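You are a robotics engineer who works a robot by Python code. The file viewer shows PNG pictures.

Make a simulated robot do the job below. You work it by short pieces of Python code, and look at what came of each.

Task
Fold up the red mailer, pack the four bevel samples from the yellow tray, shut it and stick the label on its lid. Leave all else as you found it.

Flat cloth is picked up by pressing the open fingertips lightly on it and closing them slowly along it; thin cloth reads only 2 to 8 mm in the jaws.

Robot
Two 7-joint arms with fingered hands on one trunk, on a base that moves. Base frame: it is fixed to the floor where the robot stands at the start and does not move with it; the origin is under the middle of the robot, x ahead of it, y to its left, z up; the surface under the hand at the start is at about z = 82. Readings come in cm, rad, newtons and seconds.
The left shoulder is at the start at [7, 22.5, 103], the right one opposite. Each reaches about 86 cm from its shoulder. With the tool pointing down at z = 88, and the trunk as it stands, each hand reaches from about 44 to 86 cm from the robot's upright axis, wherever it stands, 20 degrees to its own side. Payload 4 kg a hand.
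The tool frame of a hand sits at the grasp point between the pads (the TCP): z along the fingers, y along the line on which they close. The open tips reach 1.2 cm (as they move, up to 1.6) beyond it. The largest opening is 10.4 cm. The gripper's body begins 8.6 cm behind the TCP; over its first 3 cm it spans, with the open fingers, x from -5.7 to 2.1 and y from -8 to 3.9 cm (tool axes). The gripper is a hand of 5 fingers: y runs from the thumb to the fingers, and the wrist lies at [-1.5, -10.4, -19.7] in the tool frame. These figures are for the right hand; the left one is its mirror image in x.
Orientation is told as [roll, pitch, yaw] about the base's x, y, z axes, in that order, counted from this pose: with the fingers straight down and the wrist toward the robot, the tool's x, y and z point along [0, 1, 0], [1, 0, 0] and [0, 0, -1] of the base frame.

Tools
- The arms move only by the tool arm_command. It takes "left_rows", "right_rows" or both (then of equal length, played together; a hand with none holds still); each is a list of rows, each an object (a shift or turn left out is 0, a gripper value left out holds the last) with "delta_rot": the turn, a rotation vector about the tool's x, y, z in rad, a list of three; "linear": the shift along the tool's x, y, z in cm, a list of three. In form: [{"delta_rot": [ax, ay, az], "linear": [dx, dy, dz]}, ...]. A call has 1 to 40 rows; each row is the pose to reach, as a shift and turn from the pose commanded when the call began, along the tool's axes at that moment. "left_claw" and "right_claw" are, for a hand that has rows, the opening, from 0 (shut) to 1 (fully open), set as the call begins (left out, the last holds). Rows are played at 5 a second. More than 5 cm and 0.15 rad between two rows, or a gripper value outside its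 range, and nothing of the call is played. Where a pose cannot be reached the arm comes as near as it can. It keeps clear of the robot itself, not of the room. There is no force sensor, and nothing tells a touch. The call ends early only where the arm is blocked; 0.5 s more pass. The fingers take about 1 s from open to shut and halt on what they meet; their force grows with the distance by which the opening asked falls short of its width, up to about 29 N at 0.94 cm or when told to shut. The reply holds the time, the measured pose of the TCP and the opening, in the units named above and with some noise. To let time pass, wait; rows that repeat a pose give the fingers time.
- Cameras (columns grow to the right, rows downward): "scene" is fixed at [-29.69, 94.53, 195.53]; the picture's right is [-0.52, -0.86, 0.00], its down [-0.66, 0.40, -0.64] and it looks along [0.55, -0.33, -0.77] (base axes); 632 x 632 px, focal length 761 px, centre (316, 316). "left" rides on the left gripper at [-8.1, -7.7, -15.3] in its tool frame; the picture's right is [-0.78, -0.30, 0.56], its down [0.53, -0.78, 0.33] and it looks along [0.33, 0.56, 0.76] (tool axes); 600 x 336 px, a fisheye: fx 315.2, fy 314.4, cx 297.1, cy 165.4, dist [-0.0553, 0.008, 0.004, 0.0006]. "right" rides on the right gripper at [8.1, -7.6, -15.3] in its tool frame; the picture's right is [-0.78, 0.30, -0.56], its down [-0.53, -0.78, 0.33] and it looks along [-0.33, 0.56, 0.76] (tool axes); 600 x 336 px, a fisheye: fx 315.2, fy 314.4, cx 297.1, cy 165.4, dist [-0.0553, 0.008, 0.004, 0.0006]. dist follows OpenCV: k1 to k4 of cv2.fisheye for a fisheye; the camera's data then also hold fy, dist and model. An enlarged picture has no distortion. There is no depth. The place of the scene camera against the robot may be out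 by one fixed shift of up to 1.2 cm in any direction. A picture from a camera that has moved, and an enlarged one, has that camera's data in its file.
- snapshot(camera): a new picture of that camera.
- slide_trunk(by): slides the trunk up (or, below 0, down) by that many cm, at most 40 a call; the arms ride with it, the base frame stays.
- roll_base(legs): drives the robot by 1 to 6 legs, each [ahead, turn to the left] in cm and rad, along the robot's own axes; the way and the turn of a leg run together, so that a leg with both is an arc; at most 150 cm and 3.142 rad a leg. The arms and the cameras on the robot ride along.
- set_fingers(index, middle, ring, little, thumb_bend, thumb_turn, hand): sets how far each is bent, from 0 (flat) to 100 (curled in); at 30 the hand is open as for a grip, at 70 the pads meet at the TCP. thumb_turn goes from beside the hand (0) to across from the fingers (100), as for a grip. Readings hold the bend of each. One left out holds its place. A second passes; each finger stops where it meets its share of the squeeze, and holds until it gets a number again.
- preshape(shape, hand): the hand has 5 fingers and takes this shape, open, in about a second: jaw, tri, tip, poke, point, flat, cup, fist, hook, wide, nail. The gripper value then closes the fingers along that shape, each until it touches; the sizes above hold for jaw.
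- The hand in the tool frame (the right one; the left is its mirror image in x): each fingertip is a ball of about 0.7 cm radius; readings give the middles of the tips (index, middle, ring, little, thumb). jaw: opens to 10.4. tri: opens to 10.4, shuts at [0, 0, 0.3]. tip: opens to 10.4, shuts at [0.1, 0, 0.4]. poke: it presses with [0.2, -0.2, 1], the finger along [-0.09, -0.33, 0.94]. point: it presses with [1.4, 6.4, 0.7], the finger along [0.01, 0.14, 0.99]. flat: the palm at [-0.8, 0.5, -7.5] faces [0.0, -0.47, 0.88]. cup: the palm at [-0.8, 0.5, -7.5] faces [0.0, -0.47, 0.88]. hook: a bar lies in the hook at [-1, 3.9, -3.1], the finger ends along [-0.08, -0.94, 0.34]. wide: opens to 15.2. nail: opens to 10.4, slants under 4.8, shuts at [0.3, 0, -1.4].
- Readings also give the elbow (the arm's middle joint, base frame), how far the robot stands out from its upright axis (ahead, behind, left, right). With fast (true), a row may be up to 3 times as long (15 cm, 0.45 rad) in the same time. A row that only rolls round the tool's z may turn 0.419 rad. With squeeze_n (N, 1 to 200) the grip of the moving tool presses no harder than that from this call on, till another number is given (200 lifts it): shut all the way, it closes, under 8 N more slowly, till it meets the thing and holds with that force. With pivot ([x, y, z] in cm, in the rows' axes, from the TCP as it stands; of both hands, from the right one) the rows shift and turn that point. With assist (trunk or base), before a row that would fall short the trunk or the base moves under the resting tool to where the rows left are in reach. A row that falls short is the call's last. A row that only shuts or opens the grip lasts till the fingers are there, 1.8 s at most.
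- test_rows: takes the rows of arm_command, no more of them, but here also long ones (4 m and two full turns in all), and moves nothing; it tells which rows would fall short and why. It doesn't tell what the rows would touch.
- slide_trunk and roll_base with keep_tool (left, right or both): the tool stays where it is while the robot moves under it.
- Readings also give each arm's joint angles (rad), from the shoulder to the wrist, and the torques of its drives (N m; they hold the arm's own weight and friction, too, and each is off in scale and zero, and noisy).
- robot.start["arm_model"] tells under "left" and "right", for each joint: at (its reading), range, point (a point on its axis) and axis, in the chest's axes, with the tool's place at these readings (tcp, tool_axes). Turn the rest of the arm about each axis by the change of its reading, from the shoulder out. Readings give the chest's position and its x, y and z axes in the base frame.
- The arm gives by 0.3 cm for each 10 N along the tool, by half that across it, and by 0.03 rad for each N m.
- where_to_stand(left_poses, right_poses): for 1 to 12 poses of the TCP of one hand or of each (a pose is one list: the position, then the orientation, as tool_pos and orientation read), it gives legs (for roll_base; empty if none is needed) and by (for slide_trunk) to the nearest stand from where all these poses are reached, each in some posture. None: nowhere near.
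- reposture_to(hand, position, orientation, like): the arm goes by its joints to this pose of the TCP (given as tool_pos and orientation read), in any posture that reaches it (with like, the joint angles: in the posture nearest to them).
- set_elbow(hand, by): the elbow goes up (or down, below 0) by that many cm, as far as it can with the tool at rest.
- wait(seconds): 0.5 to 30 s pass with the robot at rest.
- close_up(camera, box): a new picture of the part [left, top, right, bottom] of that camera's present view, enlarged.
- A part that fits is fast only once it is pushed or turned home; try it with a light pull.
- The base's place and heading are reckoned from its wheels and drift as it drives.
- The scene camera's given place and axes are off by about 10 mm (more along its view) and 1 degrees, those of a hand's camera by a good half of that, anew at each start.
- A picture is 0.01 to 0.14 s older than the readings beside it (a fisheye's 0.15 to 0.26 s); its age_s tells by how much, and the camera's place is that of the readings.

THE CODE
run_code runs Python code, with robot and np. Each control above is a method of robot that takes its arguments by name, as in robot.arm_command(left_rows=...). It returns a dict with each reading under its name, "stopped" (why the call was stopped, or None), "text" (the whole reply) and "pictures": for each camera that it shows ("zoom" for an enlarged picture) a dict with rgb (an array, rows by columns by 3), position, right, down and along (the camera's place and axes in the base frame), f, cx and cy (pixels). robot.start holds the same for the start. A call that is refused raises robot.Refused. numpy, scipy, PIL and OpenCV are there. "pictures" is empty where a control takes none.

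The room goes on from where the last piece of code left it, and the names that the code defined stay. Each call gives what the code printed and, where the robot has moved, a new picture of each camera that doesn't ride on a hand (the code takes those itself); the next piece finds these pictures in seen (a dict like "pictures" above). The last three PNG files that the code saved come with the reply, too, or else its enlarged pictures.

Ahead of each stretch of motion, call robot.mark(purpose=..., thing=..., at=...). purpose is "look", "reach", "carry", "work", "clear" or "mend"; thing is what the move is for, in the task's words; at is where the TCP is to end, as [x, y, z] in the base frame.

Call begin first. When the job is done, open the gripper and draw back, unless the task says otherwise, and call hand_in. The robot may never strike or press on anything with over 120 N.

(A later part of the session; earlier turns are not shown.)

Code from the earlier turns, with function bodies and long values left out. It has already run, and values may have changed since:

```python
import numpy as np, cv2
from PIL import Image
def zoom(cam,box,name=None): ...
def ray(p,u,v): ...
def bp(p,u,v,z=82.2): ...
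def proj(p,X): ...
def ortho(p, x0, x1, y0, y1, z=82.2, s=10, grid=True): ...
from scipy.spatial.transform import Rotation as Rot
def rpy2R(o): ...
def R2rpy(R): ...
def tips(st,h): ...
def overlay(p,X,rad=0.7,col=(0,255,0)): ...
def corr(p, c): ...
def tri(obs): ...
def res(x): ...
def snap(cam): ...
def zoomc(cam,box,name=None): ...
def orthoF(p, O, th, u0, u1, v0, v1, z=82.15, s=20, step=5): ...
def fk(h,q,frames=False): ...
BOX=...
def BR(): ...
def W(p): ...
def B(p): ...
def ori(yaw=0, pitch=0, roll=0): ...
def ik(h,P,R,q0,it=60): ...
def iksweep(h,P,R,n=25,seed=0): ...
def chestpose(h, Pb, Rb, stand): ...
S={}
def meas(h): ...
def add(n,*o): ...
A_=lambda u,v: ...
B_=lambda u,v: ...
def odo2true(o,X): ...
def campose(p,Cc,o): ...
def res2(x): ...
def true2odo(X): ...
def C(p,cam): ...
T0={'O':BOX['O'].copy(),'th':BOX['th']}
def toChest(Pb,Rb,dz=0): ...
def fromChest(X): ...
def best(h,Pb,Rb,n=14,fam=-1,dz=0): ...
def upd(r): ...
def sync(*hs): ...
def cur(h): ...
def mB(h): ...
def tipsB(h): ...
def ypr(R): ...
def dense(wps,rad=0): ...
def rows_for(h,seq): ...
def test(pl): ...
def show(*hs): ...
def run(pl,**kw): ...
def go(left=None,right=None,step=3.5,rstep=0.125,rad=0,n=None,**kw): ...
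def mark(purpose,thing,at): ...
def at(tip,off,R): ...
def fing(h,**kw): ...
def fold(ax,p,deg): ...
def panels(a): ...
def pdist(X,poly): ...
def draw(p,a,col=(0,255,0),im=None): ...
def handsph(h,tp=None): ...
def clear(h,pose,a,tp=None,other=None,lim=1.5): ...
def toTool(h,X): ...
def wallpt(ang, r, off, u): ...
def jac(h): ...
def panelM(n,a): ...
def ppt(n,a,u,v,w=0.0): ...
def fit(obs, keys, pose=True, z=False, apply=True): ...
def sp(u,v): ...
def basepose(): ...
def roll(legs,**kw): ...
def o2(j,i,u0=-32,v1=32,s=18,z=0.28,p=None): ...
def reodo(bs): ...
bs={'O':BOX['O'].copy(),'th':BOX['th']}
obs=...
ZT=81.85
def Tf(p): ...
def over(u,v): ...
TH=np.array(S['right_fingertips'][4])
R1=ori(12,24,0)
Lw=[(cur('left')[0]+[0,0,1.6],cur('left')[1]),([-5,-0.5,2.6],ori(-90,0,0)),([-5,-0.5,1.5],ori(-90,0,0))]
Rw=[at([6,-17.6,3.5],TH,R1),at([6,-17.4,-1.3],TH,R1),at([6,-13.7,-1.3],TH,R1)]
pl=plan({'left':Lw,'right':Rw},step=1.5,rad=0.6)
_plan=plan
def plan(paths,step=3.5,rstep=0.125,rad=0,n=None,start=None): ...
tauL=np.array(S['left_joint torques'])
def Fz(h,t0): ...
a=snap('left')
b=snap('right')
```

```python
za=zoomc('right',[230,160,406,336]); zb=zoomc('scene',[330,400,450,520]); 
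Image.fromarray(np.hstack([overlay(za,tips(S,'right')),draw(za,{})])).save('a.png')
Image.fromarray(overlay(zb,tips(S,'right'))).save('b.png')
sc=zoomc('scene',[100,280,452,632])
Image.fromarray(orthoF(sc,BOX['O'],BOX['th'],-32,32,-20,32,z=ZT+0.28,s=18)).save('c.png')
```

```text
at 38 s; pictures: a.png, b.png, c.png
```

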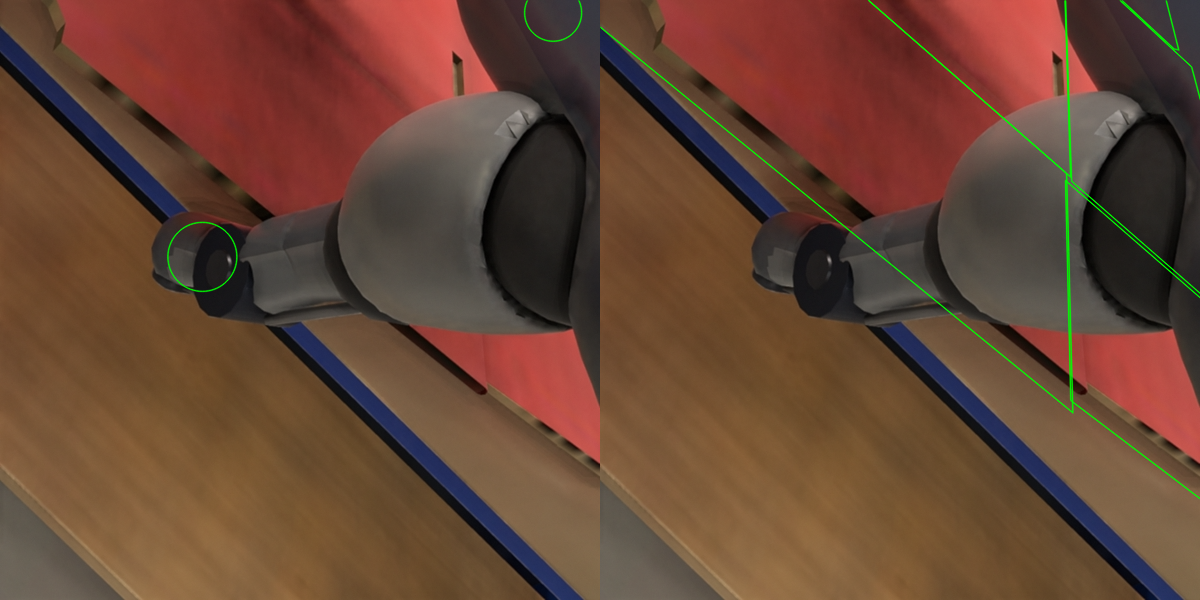

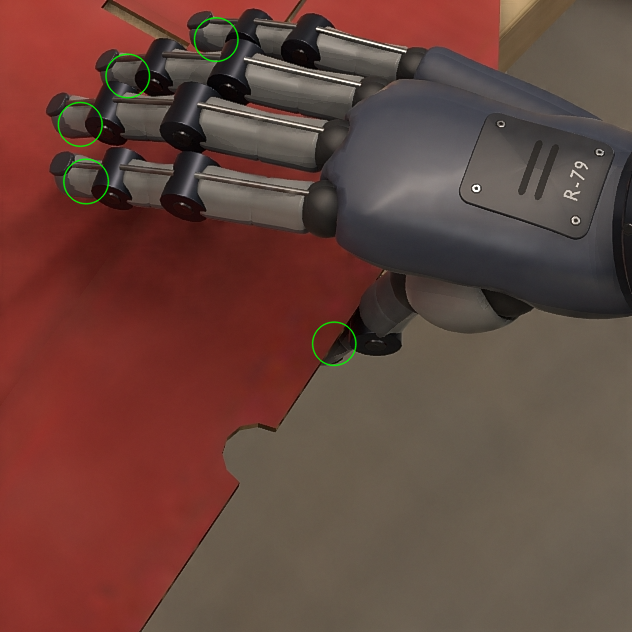

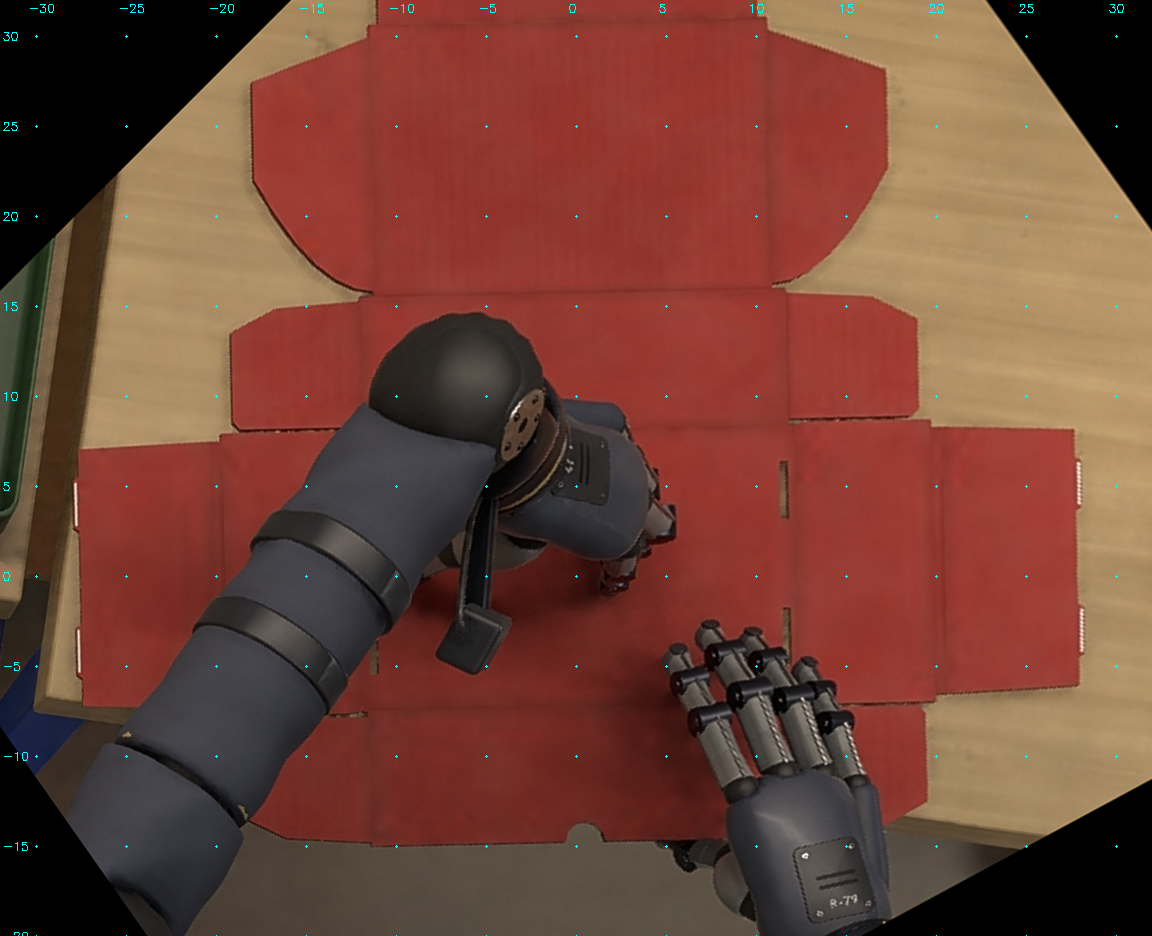

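```python
obs=[(sc,'ir',27.65,7.1,.14,*o2(1074,430)),(sc,'ir',27.65,-7.1,.14,*o2(1079,685)),(sc,'il',-27.65,7.1,.14,*o2(79,450)),(sc,'il',-27.65,-7.1,.14,*o2(83,705)),(sc,'fr',17.6,27.25,.14,*o2(885,69)),(sc,'F',-11.85,-15.2,.14,*o2(371,846))]
fit(obs,[]); print(over(6,-15.2))
TH=np.array([0.2,-1.2,0.3]); R2=ori(12,52,0)
w=[at([6,-15.0,-1.9],TH,ori(12,34,0)),at([6,-14.3,-1.7],TH,R2),at([6,-13.2,-1.5],TH,R2)]
for ang,r_ in [(2,5.6),(10,5.6),(20,5.6),(32,5.6),(45,5.6)]: w.append(at(wallpt(ang,r_,0.9,6),TH,ori(12,52-ang*0.25,0)))
pl=plan({'right':w},step=1.0); print(len(pl['right']),test(pl))
print([clear('right',p,{'F':90},lim=1)[-1:] for p in w])
mark('work','fold the front wall of the red mailer',w[-1][0])
run(pl); show(); print(S['right_fingertips'][4])
a=snap('left');b=snap('right')
Image.fromarray(np.vstack([draw(a,{'F':45}),draw(b,{'F':45})])).save('b.png')
```

```text
shift [0.155 0.476 0.   ] turn 1.18 {} res [0.04 0.01 0.04 0.04 0.08 0.04]
3.04
13 every row is in reach
right fingertips at the last pose, as now bent (base frame): [[24.6, 55.4, 93.1], [26.6, 54.3, 93.0], [27.2, 52.2, 93.1], [26.6, 49.2, 93.2], [20.0, 50.7, 85.0]]
[[('F', 'middleT', -0.8)], [('F', 'middleT', -0.0)], [('table', 'thumbT', 0.5)], [('table', 'thumbT', 0.5)], [('table', 'thumbT', 0.6)], [('table', 'thumbT', 0.9)], [], []]
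left TCP [-4.75 -0.88  1.55] ypr [-91.    1.2   0.5] err [ 0.41 -0.01  0.65] [ 0.5 -1.2  0.2] open 9.31 bend [30.0, 30.0, 30.0, 30.0, 37.0, 97.0]
   q [0.642, 0.408, -0.634, 1.312, 1.21, -1.279, -1.007] tau [9.2, 2.99, 1.45, 1.54, -0.84, -0.87, -0.03] elbow [-33. -25.  20.]
   tips [[1.2, -1.64, 1.45], [1.11, 0.14, 1.23], [1.29, 1.87, 1.63], [1.0, 3.25, 3.58], [-10.32, -0.93, 1.26]]
right TCP [  6.06 -11.76   4.06] ypr [11.7 40.9  0.1] err [ 0.01 -0.26 -0.41] [ 0.1  0.1 -0.3] open 9.02 bend [8.0, 8.0, 8.0, 8.0, 87.0, 100.0]
   q [0.363, 0.593, -1.269, 1.93, -0.848, -0.822, 1.504] tau [11.01, 1.06, 6.79, 6.51, -1.38, 0.01, 0.0] elbow [ 38. -48.  17.]
   tips [[3.92, -6.55, 10.98], [5.78, -5.04, 10.87], [7.99, -5.47, 10.97], [10.37, -7.41, 11.06], [6.15, -12.63, 2.84]]
[0.08, -1.45, 0.36]
at 44 s; pictures: scene, b.png
```

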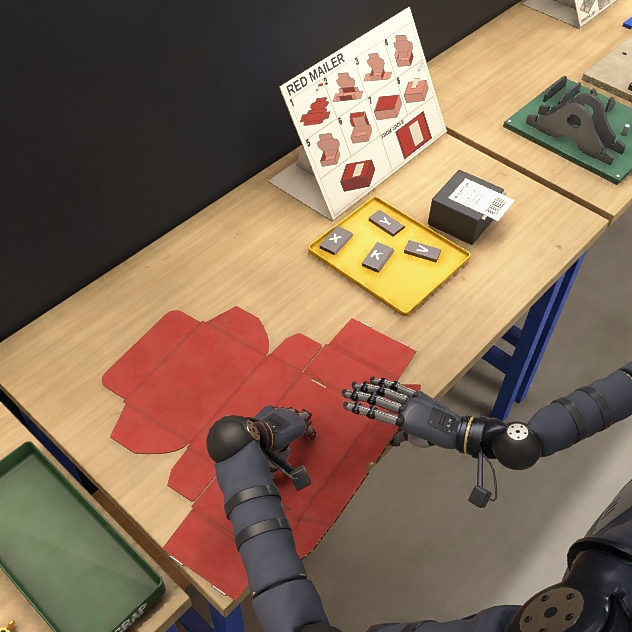

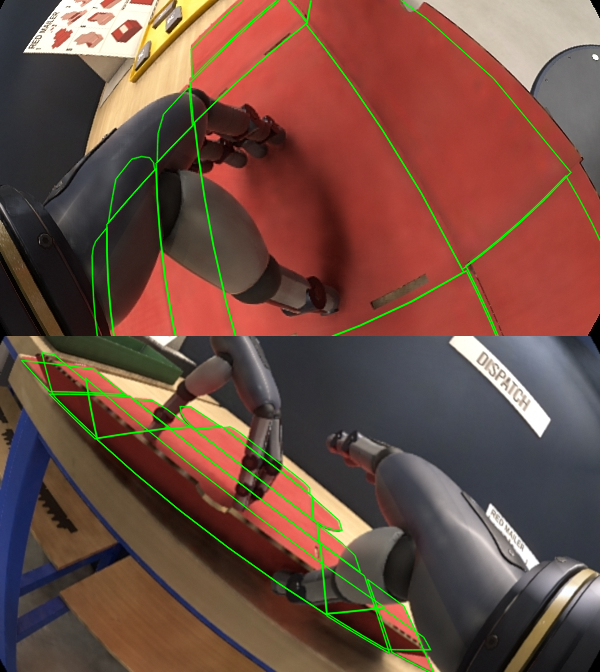

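```python
TH=np.array([0.1,-1.4,0.35])
w=[at(wallpt(ang,r_,0.9,6),TH,ori(10,41-(ang-45)*0.2,0)) for ang,r_ in [(55,5.7),(65,5.8),(78,5.9),(90,6),(102,6),(112,6),(120,6)]]
Lp=(cur('left')[0]+[0,0,-0.25],cur('left')[1])
print([clear('right',p,{},other=(mB('left'),None)) for p in w]); print(clear('left',mB('left'),{'F':120},lim=3))
go(left=[Lp],n=1)
go(right=w,step=1.0); show(); print(S['right_fingertips'][4])
a=snap('left');b=snap('right')
Image.fromarray(np.vstack([draw(a,{'F':112}),draw(b,{'F':112})])).save('b.png')
sc=zoomc('scene',[160,300,460,600]); Image.fromarray(np.hstack([sc['rgb'],draw(sc,{'F':112})])).save('a.png')
```

```text
[[], [], [], [], [], [], [('other palm', 'indexT', 3.9)]]
[('base', 'middleT', 0.3), ('F', 'index', 1.1), ('fel', 'thumb', 2.3), ('ol', 'thumbT', 1.2), ('table', 'middleT', 0.5)]
left TCP [-4.57 -0.62  1.41] ypr [-90.8   1.    0.6] err [0.6  0.26 0.76] [ 0.6 -1.   0.4] open 9.17 bend [30.0, 30.0, 30.0, 30.0, 38.0, 97.0]
   q [0.644, 0.407, -0.635, 1.309, 1.206, -1.276, -1.005] tau [7.8, 2.92, 0.67, 1.46, -0.7, -1.39, -0.02] elbow [-33. -25.  20.]
   tips [[1.39, -1.36, 1.29], [1.3, 0.42, 1.08], [1.46, 2.15, 1.48], [1.18, 3.53, 3.43], [-10.03, -0.59, 1.12]]
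right TCP [ 5.81 -4.51  6.83] ypr [10.1 26.1  0.2] err [-0.09 -0.18  0.12] [0.1 0.2 0.1] open 9.3 bend [8.0, 8.0, 8.0, 8.0, 86.0, 100.0]
   q [0.679, 0.494, -1.271, 1.854, -0.169, -0.956, 1.162] tau [14.83, 0.54, 7.47, 4.31, -1.32, 0.63, -0.03] elbow [ 36. -39.  20.]
   tips [[3.55, 2.32, 12.12], [5.46, 3.71, 11.73], [7.65, 3.27, 12.04], [9.96, 1.37, 12.73], [6.05, -6.01, 5.71]]
[0.03, -1.86, 0.33]
at 50 s; pictures: scene, b.png, a.png
```

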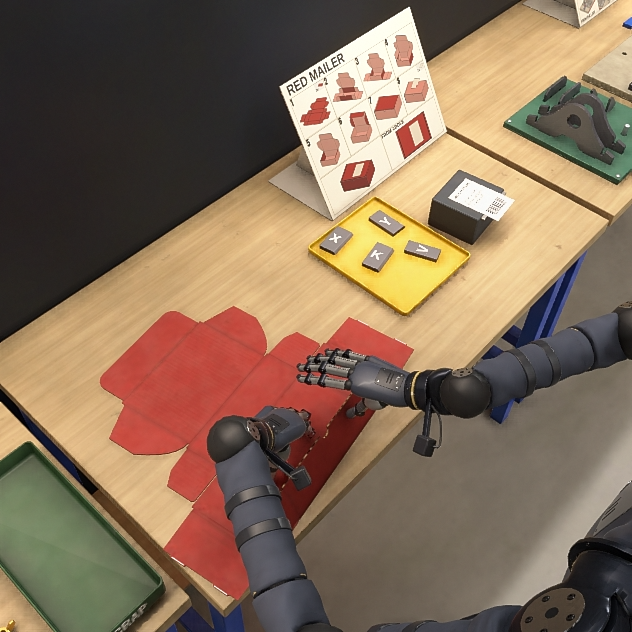

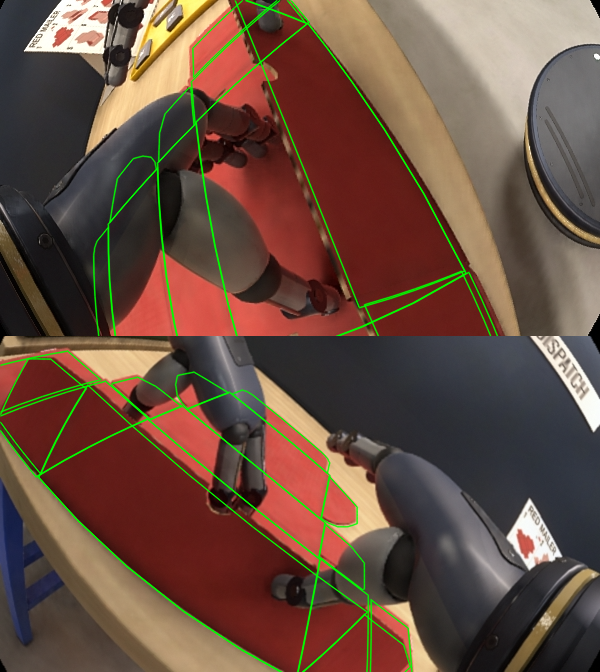

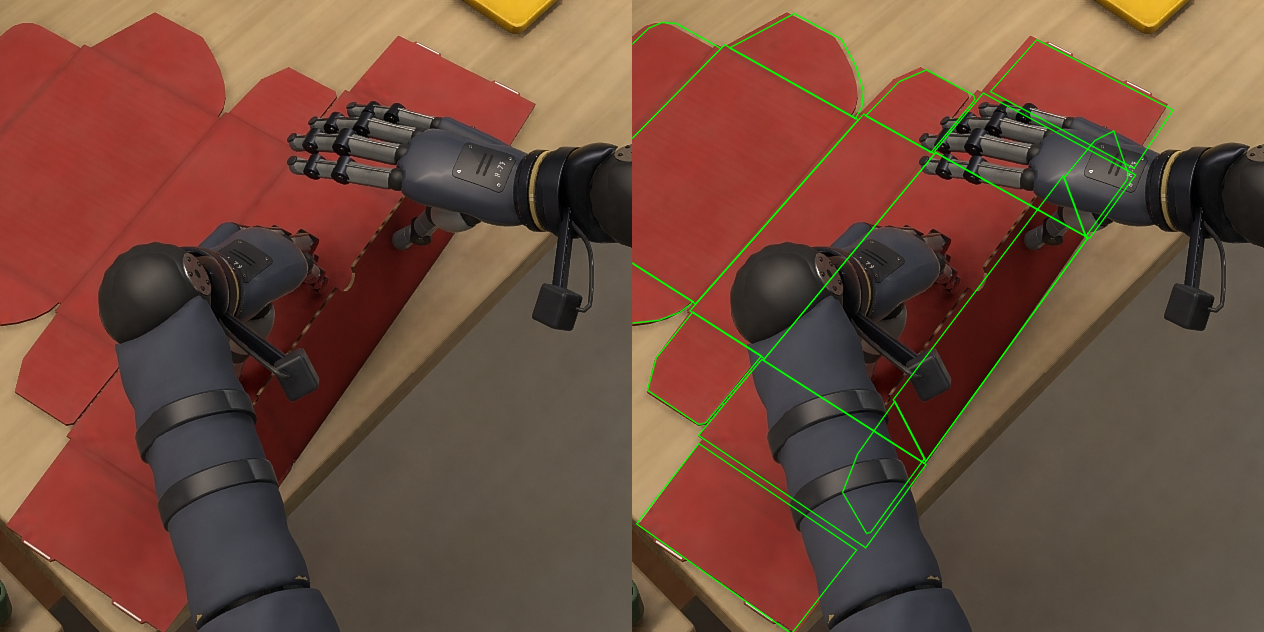

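```python
w=[at(wallpt(ang,r_,0.9,6),TH,ori(10,26,0)) for ang,r_ in [(105,6),(90,6),(75,6),(62,6)]]
mark('clear','front wall of the red mailer',w[-1][0])
go(right=w,step=1.6); show(); print(S['right_fingertips'][4])
a=snap('left');b=snap('right')
Image.fromarray(np.vstack([draw(a,{'F':90}),draw(b,{'F':90})])).save('b.png')
sc=zoomc('scene',[160,300,460,600]); Image.fromarray(np.hstack([sc['rgb'],draw(sc,{'F':90})])).save('a.png')
```

```text
left TCP [-4.57 -0.66  1.42] ypr [-91.    1.1   0.6] err [0.59 0.22 0.77] [ 0.6 -1.1  0.1] open 9.36 bend [30.0, 30.0, 30.0, 30.0, 37.0, 97.0]
   q [0.646, 0.407, -0.637, 1.309, 1.206, -1.279, -1.005] tau [7.35, 3.33, 0.94, 1.39, -0.71, -0.91, -0.1] elbow [-33. -25.  20.]
   tips [[1.38, -1.42, 1.31], [1.29, 0.36, 1.09], [1.47, 2.08, 1.5], [1.18, 3.47, 3.44], [-10.04, -0.61, 1.13]]
right TCP [  5.88 -10.3    5.8 ] ypr [10.  25.9  0.3] err [-0.03 -0.15 -0.14] [-0.2  0.3  0. ] open 8.68 bend [8.0, 8.0, 8.0, 8.0, 89.0, 100.0]
   q [0.574, 0.564, -1.297, 2.009, -0.278, -1.03, 1.204] tau [10.91, 2.03, 5.56, 4.49, -0.98, 0.39, -0.04] elbow [ 38. -42.  19.]
   tips [[3.62, -3.45, 11.06], [5.53, -2.06, 10.66], [7.72, -2.5, 10.98], [10.03, -4.4, 11.67], [5.82, -11.11, 4.92]]
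[0.19, -1.09, 0.45]
at 54 s; pictures: scene, b.png, a.png
```

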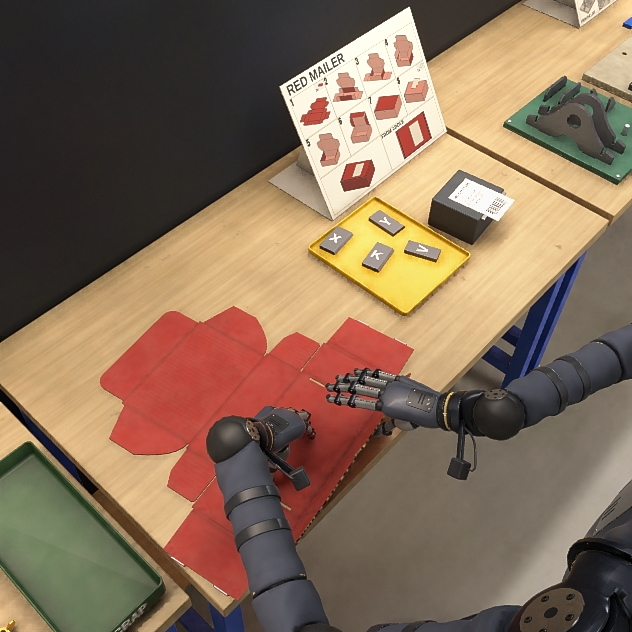

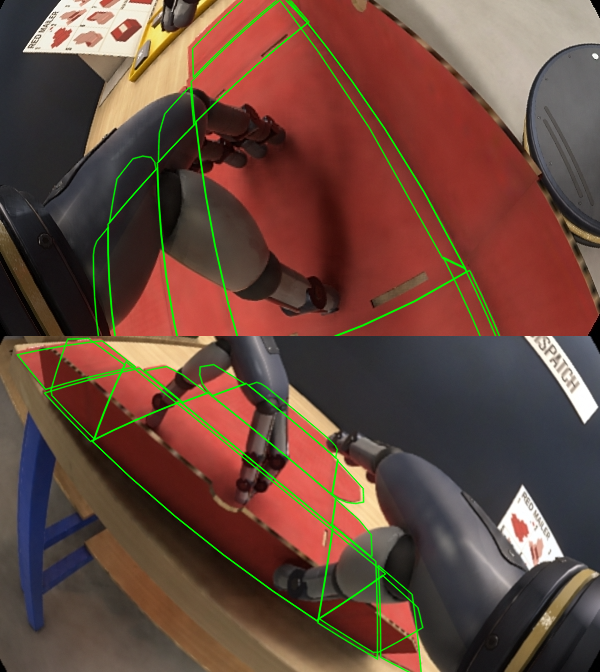

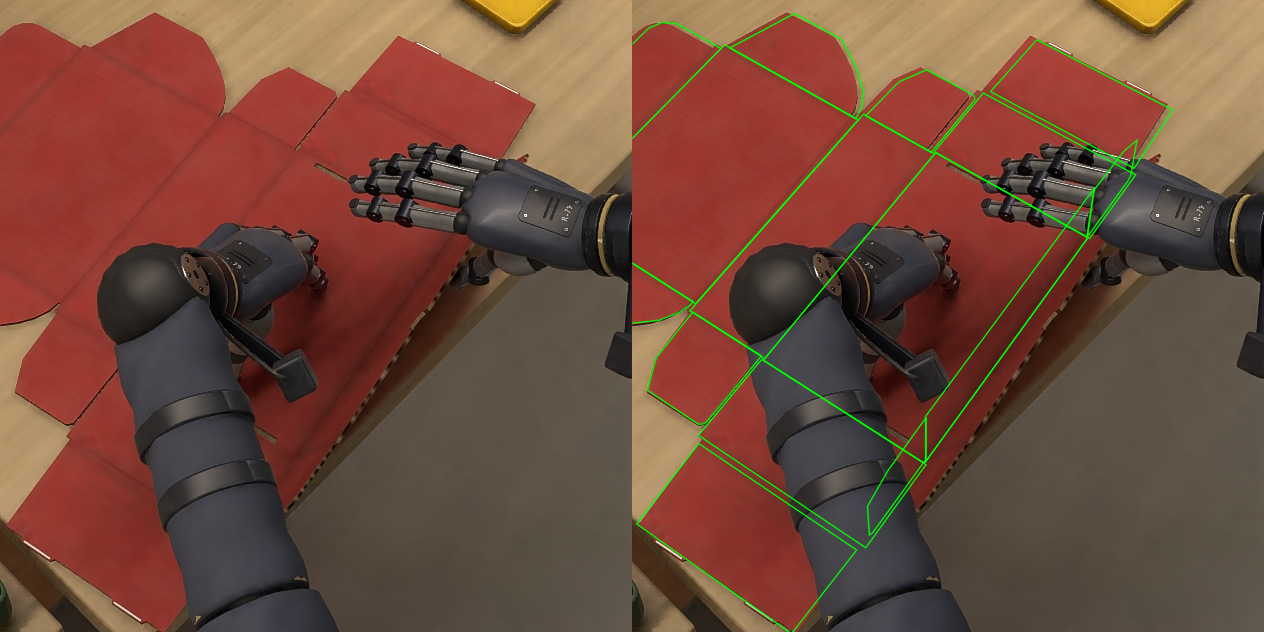

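```python
w=[at(wallpt(ang,r_,0.9,6),TH,ori(10,p_,0)) for ang,r_,p_ in [(50,5.9,30),(38,5.8,36)]]
go(right=w,step=1.3); show('right'); print(S['right_fingertips'][4])
b=zoomc('right',[130,100,400,336]); a=zoomc('left',[330,0,600,336])
Image.fromarray(np.hstack([b['rgb'],draw(b,{'F':55})])).save('b.png');Image.fromarray(np.hstack([a['rgb'],draw(a,{'F':55})])).save('a.png')
```

```text
right TCP [  5.86 -11.82   3.9 ] ypr [ 9.6 36.   0.1] err [-0.08  0.02 -0.21] [ 0.   0.1 -0.4] open 8.61 bend [8.0, 8.0, 8.0, 8.0, 89.0, 100.0]
   q [0.405, 0.576, -1.288, 1.962, -0.686, -0.911, 1.4] tau [9.11, 0.89, 4.15, 5.16, -0.83, 0.08, -0.05] elbow [ 37. -47.  17.]
   tips [[3.88, -5.86, 10.27], [5.73, -4.55, 10.13], [7.93, -5.06, 10.3], [10.23, -7.06, 10.58], [5.77, -12.46, 2.9]]
[0.19, -1.09, 0.45]
at 57 s; pictures: scene, b.png, a.png
```

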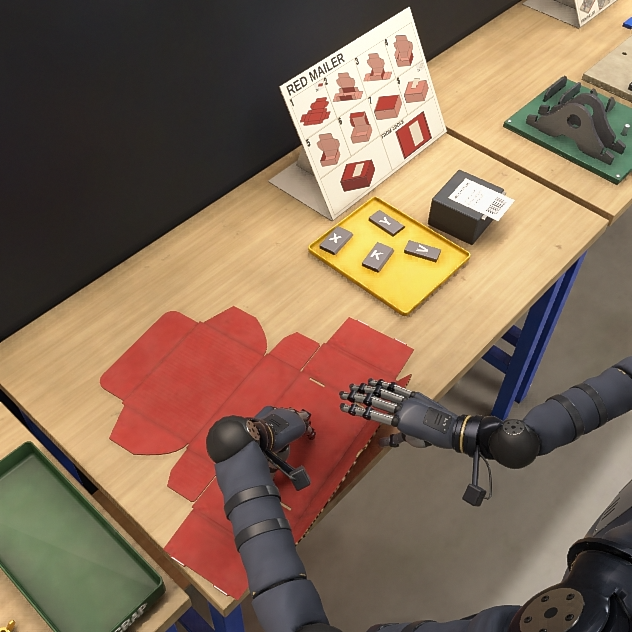

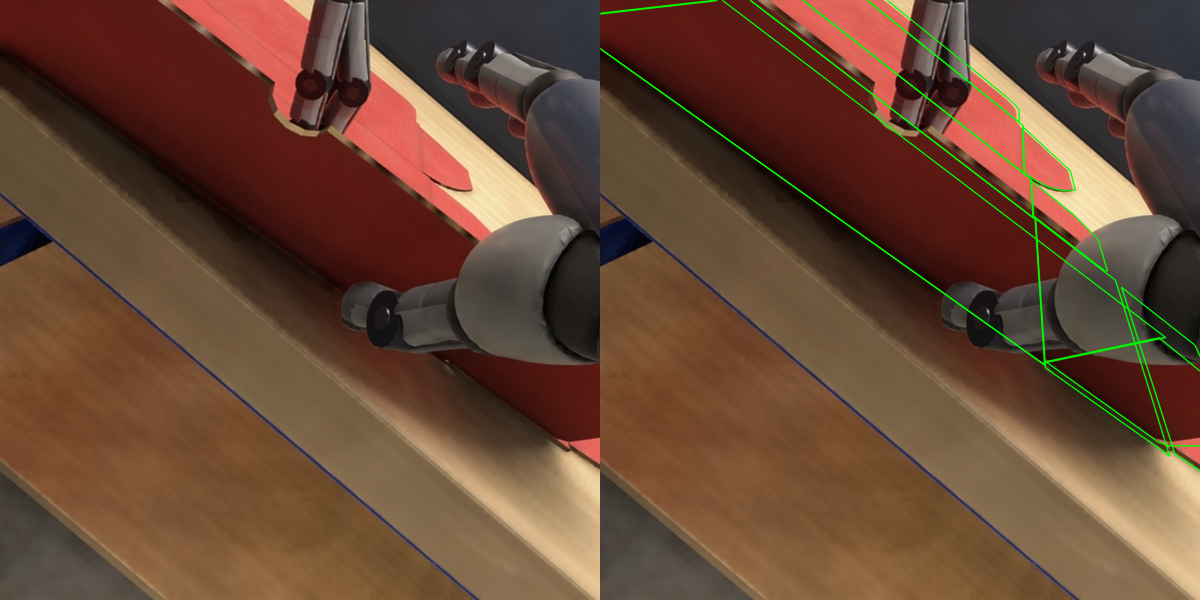

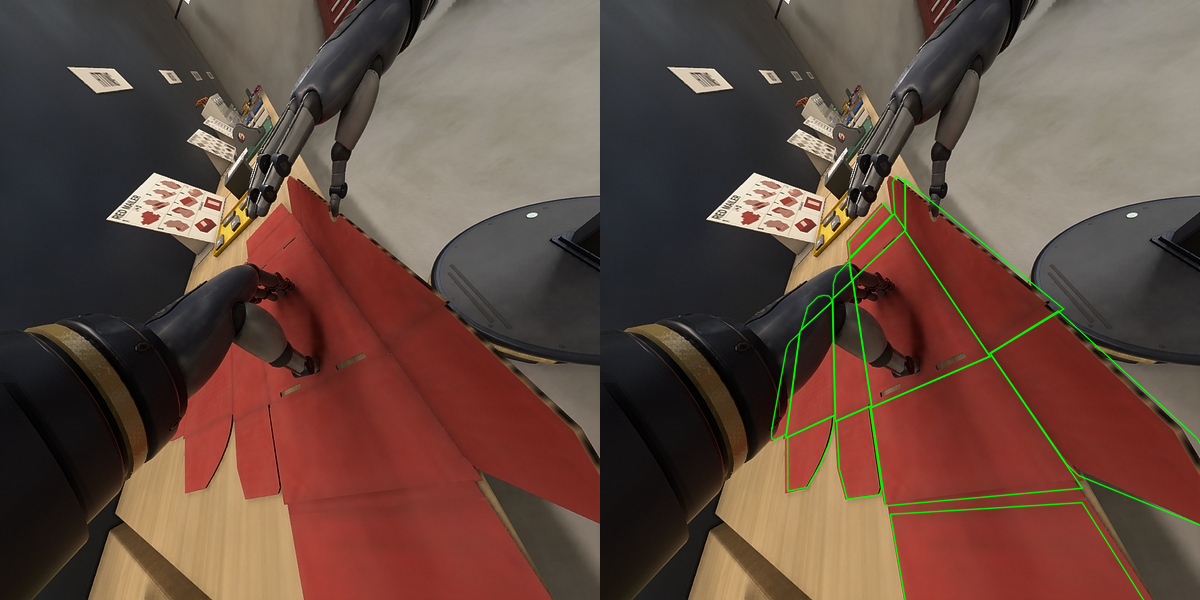

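```python
sc=zoomc('scene',[100,280,452,632])
Image.fromarray(orthoF(sc,BOX['O'],BOX['th'],-32,32,-20,32,z=ZT+0.28,s=18)).save('c.png')
LH=([-5,2.3,0.65],ori(-90,0,0))
def fpath(lst,u=6.3,yaw=4): return [at(wallpt(ang,r_,0.9,u),TH,ori(yaw,p_,0)) for ang,r_,p_ in lst]
lst=[(55,5.9,30),(70,6,27),(85,6,24),(100,6,20),(115,6,16),(130,6,11),(142,6,6),(150,6,3)]
w=fpath(lst)
for l_,p in zip(lst,w): print(l_,clear('right',p,{'F':l_[0]},other=(([-4.5,2.4,1.4],LH[1]),None)))
print(clear('left',([-4.5,2.4,1.4],LH[1]),{'F':150},lim=3))
print(test(plan({'right':w},step=1.2)))
```

```text
(55, 5.9, 30) [('F', 'thumbT', -0.2)]
(70, 6, 27) [('F', 'thumbT', -0.3)]
(85, 6, 24) [('F', 'thumbT', -0.3)]
(100, 6, 20) [('F', 'thumbT', -0.3)]
(115, 6, 16) [('F', 'thumbT', -0.2)]
(130, 6, 11) [('F', 'thumbT', -0.2), ('other little', 'indexT', 3.7)]
(142, 6, 6) [('F', 'thumbT', -0.2), ('other little', 'indexT', 2.8)]
(150, 6, 3) [('F', 'thumbT', -0.2), ('other littleT', 'indexT', 2.5)]
[('base', 'middleT', -0.0), ('F', 'index', 1.8), ('K', 'ringT', 1.8), ('ol', 'thumbT', 1.4), ('table', 'middleT', 0.3)]
every row is in reach
right fingertips at the last pose, as now bent (base frame): [[36.9, 60.5, 87.9], [38.6, 59.1, 87.3], [39.0, 57.0, 87.9], [38.5, 54.4, 89.4], [28.8, 54.9, 85.6]]
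at 62 s; pictures: scene, c.png
```

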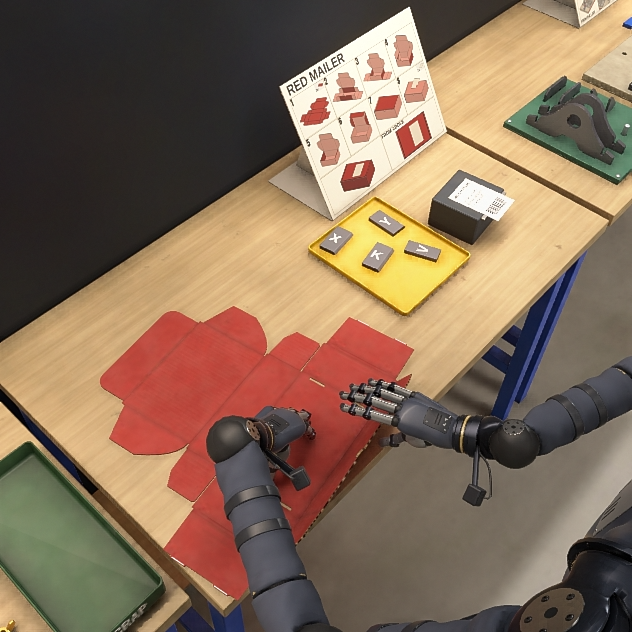

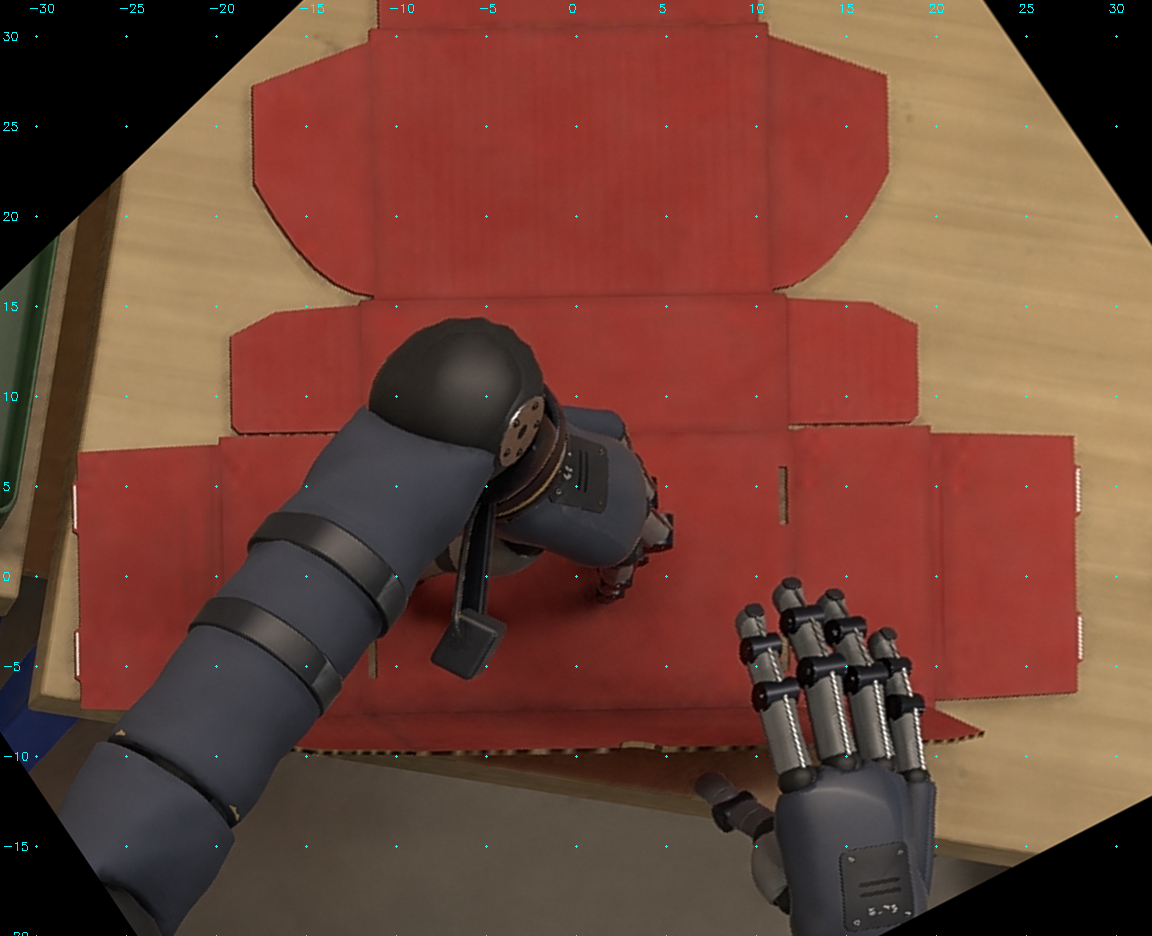

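```python
ANG={'F':60}
obs=[(sc,'ir',27.65,7.1,.14,*o2(1074,436)),(sc,'ir',27.65,-7.1,.14,*o2(1077,691)),(sc,'il',-27.65,7.1,.14,*o2(78,452)),(sc,'il',-27.65,-7.1,.14,*o2(81,708)),(sc,'fr',17.6,27.25,.14,*o2(886,75)),(sc,'F',1.05,-15.2,0,*o2(660,746)),(sc,'F',-1.05,-15.2,0,*o2(621,747))]
fit(obs,['F'])
mark('work','overfold the front wall of the red mailer',[6,-3,5])
c=cur('left')
go(left=[(c[0]+[0.3,0.1,1.4],c[1]),([-4.8,2.3,2.1],LH[1]),LH],n=6)
w=fpath(lst)
go(right=w,step=1.3); show(); print(S['right_fingertips'][4])
f1=zoomc('scene',[220,330,440,550]); Image.fromarray(np.hstack([f1['rgb'],draw(f1,{'F':145})])).save('a.png')
f2=zoomc('left',[200,0,536,336]); f3=zoomc('right',[60,0,396,336]); Image.fromarray(np.hstack([draw(f2,{'F':145}),draw(f3,{'F':145})])).save('b.png')
go(right=fpath([(135,6,9),(115,6,14),(95,6,18),(72,6,22)]),step=2)
f4=zoomc('scene',[220,330,440,550]); Image.fromarray(np.hstack([f4['rgb'],draw(f4,{'F':88})])).save('c.png')
```

```text
shift [0.081 0.243 0.   ] turn 0.95 {'F': 61.2} res [0.06 0.01 0.02 0.05 0.05 0.03 0.03]
left TCP [-4.68  2.47  1.45] ypr [-89.7   1.3   0.7] err [0.32 0.17 0.8 ] [ 0.7 -1.3  0.3] open 9.35 bend [30.0, 29.0, 30.0, 30.0, 38.0, 97.0]
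   q [0.719, 0.358, -0.625, 1.147, 1.211, -1.26, -1.063] tau [7.86, 1.68, 0.42, 1.95, -0.56, -1.35, 0.04] elbow [-32. -23.  21.]
   tips [[1.28, 1.84, 1.35], [1.44, 3.63, 1.15], [1.29, 5.35, 1.55], [0.97, 6.72, 3.5], [-10.5, 2.35, 1.13]]
right TCP [ 6.16 -1.78  4.81] ypr [3.8 2.7 0.5] err [-0.14 -0.26  0.47] [-0.3  0.5 -0.2] open 9.83 bend [8.0, 8.0, 8.0, 8.0, 82.0, 100.0]
   q [0.846, 0.311, -1.192, 1.564, 0.37, -1.182, 0.89] tau [14.46, 1.02, 5.6, 0.54, -1.48, 0.72, -0.01] elbow [ 31. -34.  22.]
   tips [[4.64, 6.83, 6.72], [6.62, 7.7, 6.05], [8.75, 7.22, 6.66], [10.81, 5.54, 8.18], [6.42, -4.08, 4.27]]
[-0.11, -2.33, 0.43]
at 71 s; pictures: scene, a.png, b.png, c.png
```

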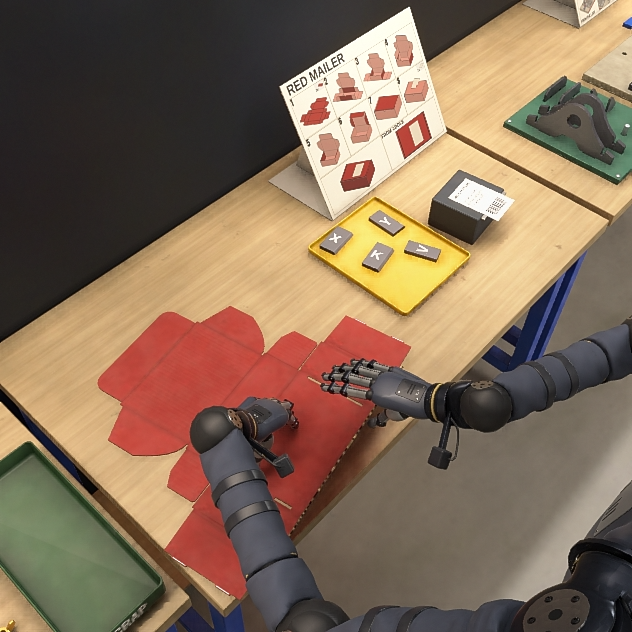

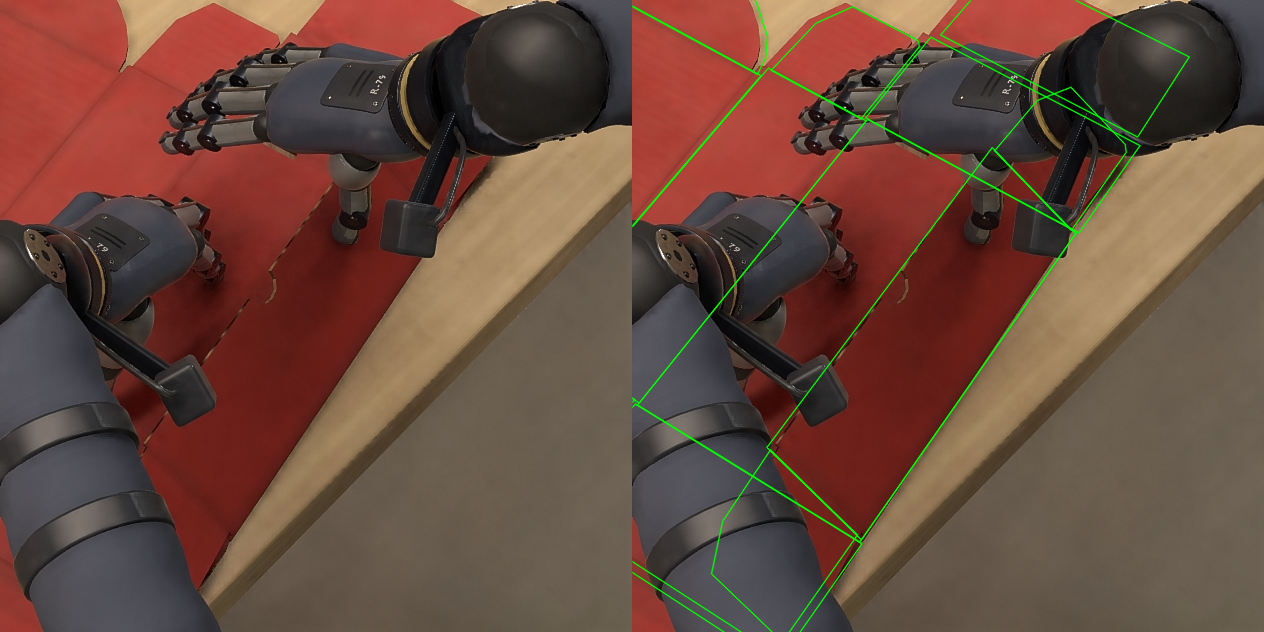

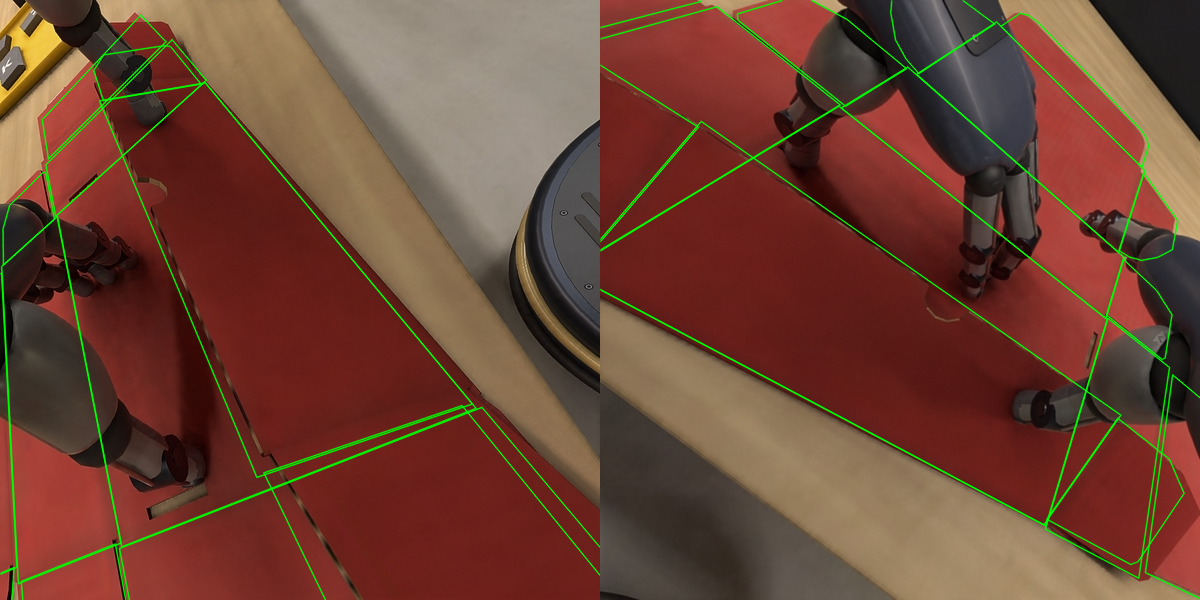

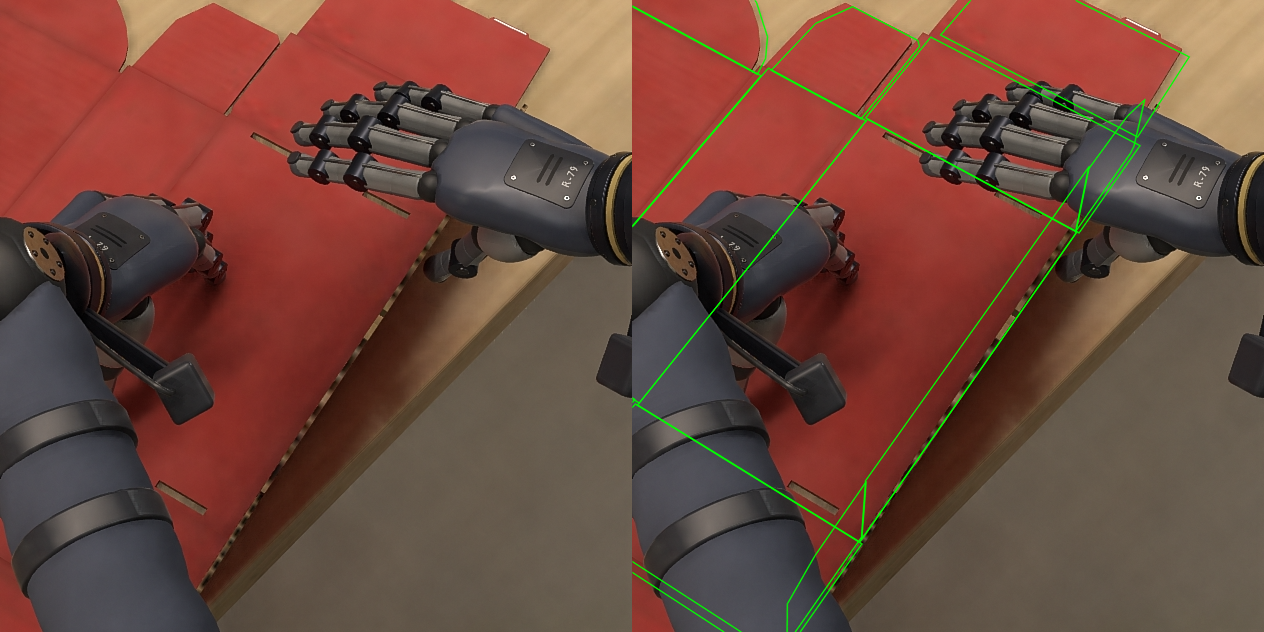

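```python
sc=zoomc('scene',[100,280,452,632])
Image.fromarray(orthoF(sc,BOX['O'],BOX['th'],-32,32,-20,32,z=ZT+0.28,s=18)).save('c.png')
b=zoomc('right',[130,100,400,336]); Image.fromarray(b['rgb']).save('b.png')
show('right'); print(S['right_fingertips'][4])
```

```text
right TCP [ 6.38 -9.19  6.22] ypr [ 3.8 21.9  0.3] err [ 0.06  0.   -0.2 ] [-0.1  0.3 -0.2] open 8.63 bend [8.0, 8.0, 8.0, 8.0, 89.0, 100.0]
   q [0.595, 0.504, -1.243, 1.977, -0.176, -1.15, 1.154] tau [11.49, 1.24, 5.42, 5.26, -0.85, 0.48, 0.08] elbow [ 35. -42.  19.]
   tips [[4.93, -1.69, 10.88], [6.91, -0.64, 10.5], [9.04, -1.29, 10.87], [11.12, -3.38, 11.72], [6.25, -10.18, 5.57]]
[0.19, -1.15, 0.24]
at 75 s; pictures: c.png, b.png
```

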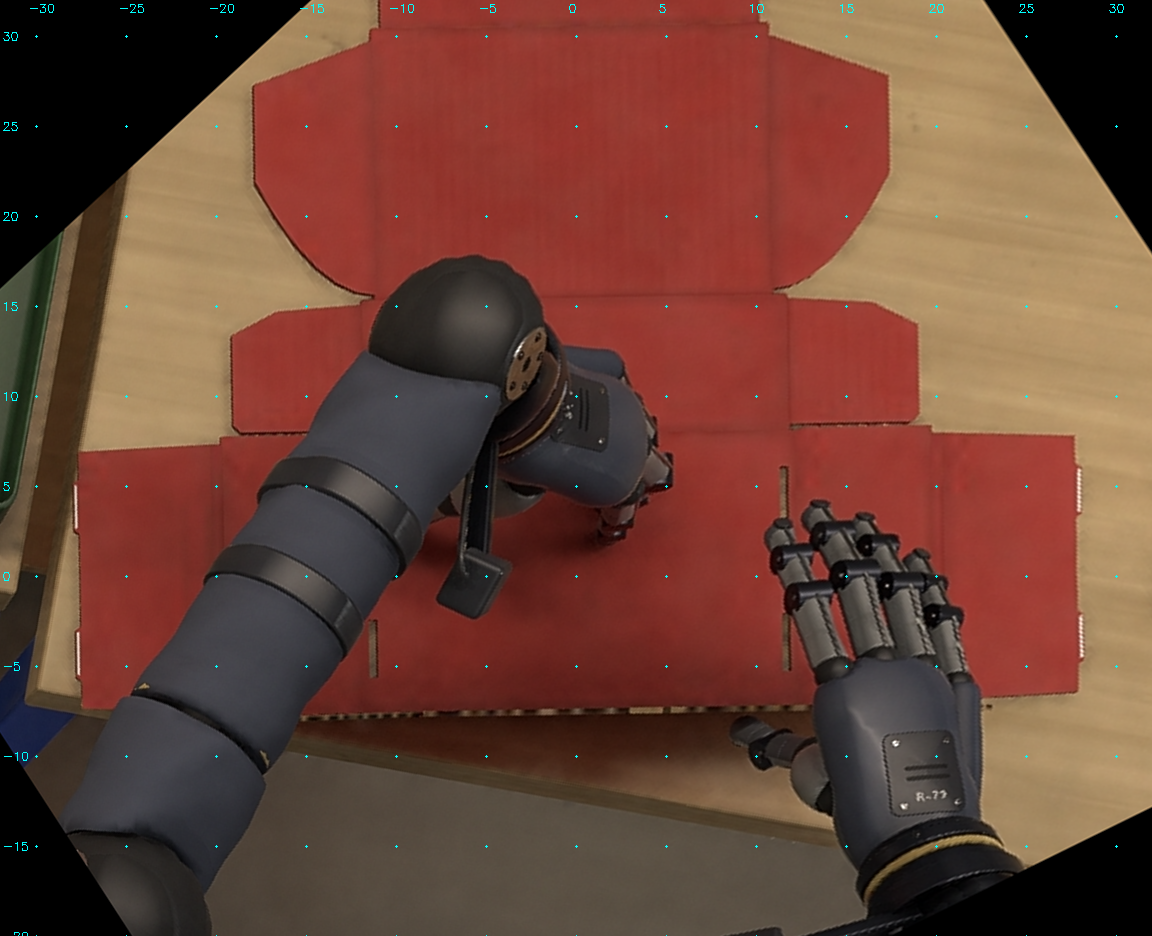

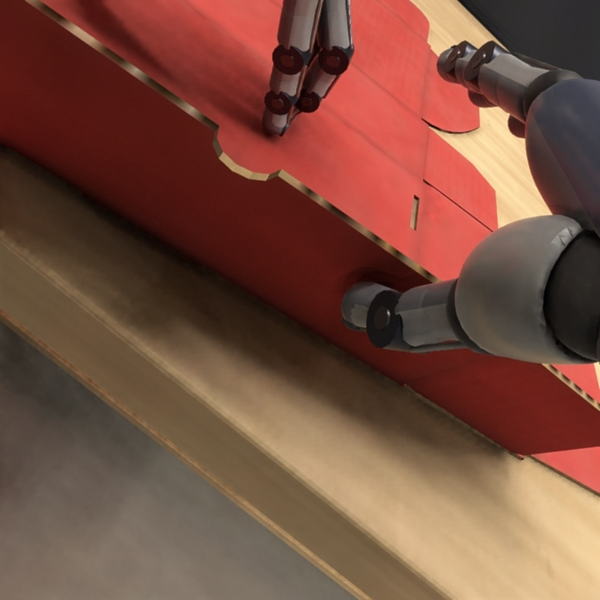

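```python
obs=[(sc,'ir',27.65,7.1,.14,*o2(1074,436)),(sc,'ir',27.65,-7.1,.14,*o2(1077,691)),(sc,'il',-27.65,7.1,.14,*o2(79,452)),(sc,'il',-27.65,-7.1,.14,*o2(82,708)),(sc,'fr',17.6,27.25,.14,*o2(888,74)),(sc,'F',1.05,-15.2,0,*o2(670,710)),(sc,'F',-1.05,-15.2,0,*o2(630,711))]
fit(obs,['F'])
F_now=ANG['F']
fit([(b,'F',-1.05,-15.2,0,215,124),(b,'F',1.05,-15.2,0,281,174)],['F'],pose=False,apply=False)
ANG['F']=140
fit([(f1,'F',1.05,-15.2,-.14,269,271),(f1,'F',-11.85,-15.2,-.14,140,459),(f2,'F',-11.85,-15.2,-.14,264,455),(f3,'F',-1.05,-15.2,-.14,329,288),(f3,'F',1.05,-15.2,-.14,372,316)],['F'],pose=False,apply=False)
ANG['F']=F_now
print(clear('right',mB('right'),ANG), pdist(tipsB('right')[4:],panels(ANG)['F']))
```

```text
shift [0.151 0.251 0.   ] turn 0.97 {'F': 75.5} res [0.04 0.06 0.01 0.07 0.08 0.04 0.06]
shift [0. 0. 0.] turn 0.0 {'F': 76.4} res [0.48 0.17]
shift [0. 0. 0.] turn 0.0 {'F': 137.9} res [0.12 0.91 0.21 0.38 0.27]
[('F', 'thumbT', 0.6)] [1.29]
at 75 s; pictures: none, as the robot has not moved
```

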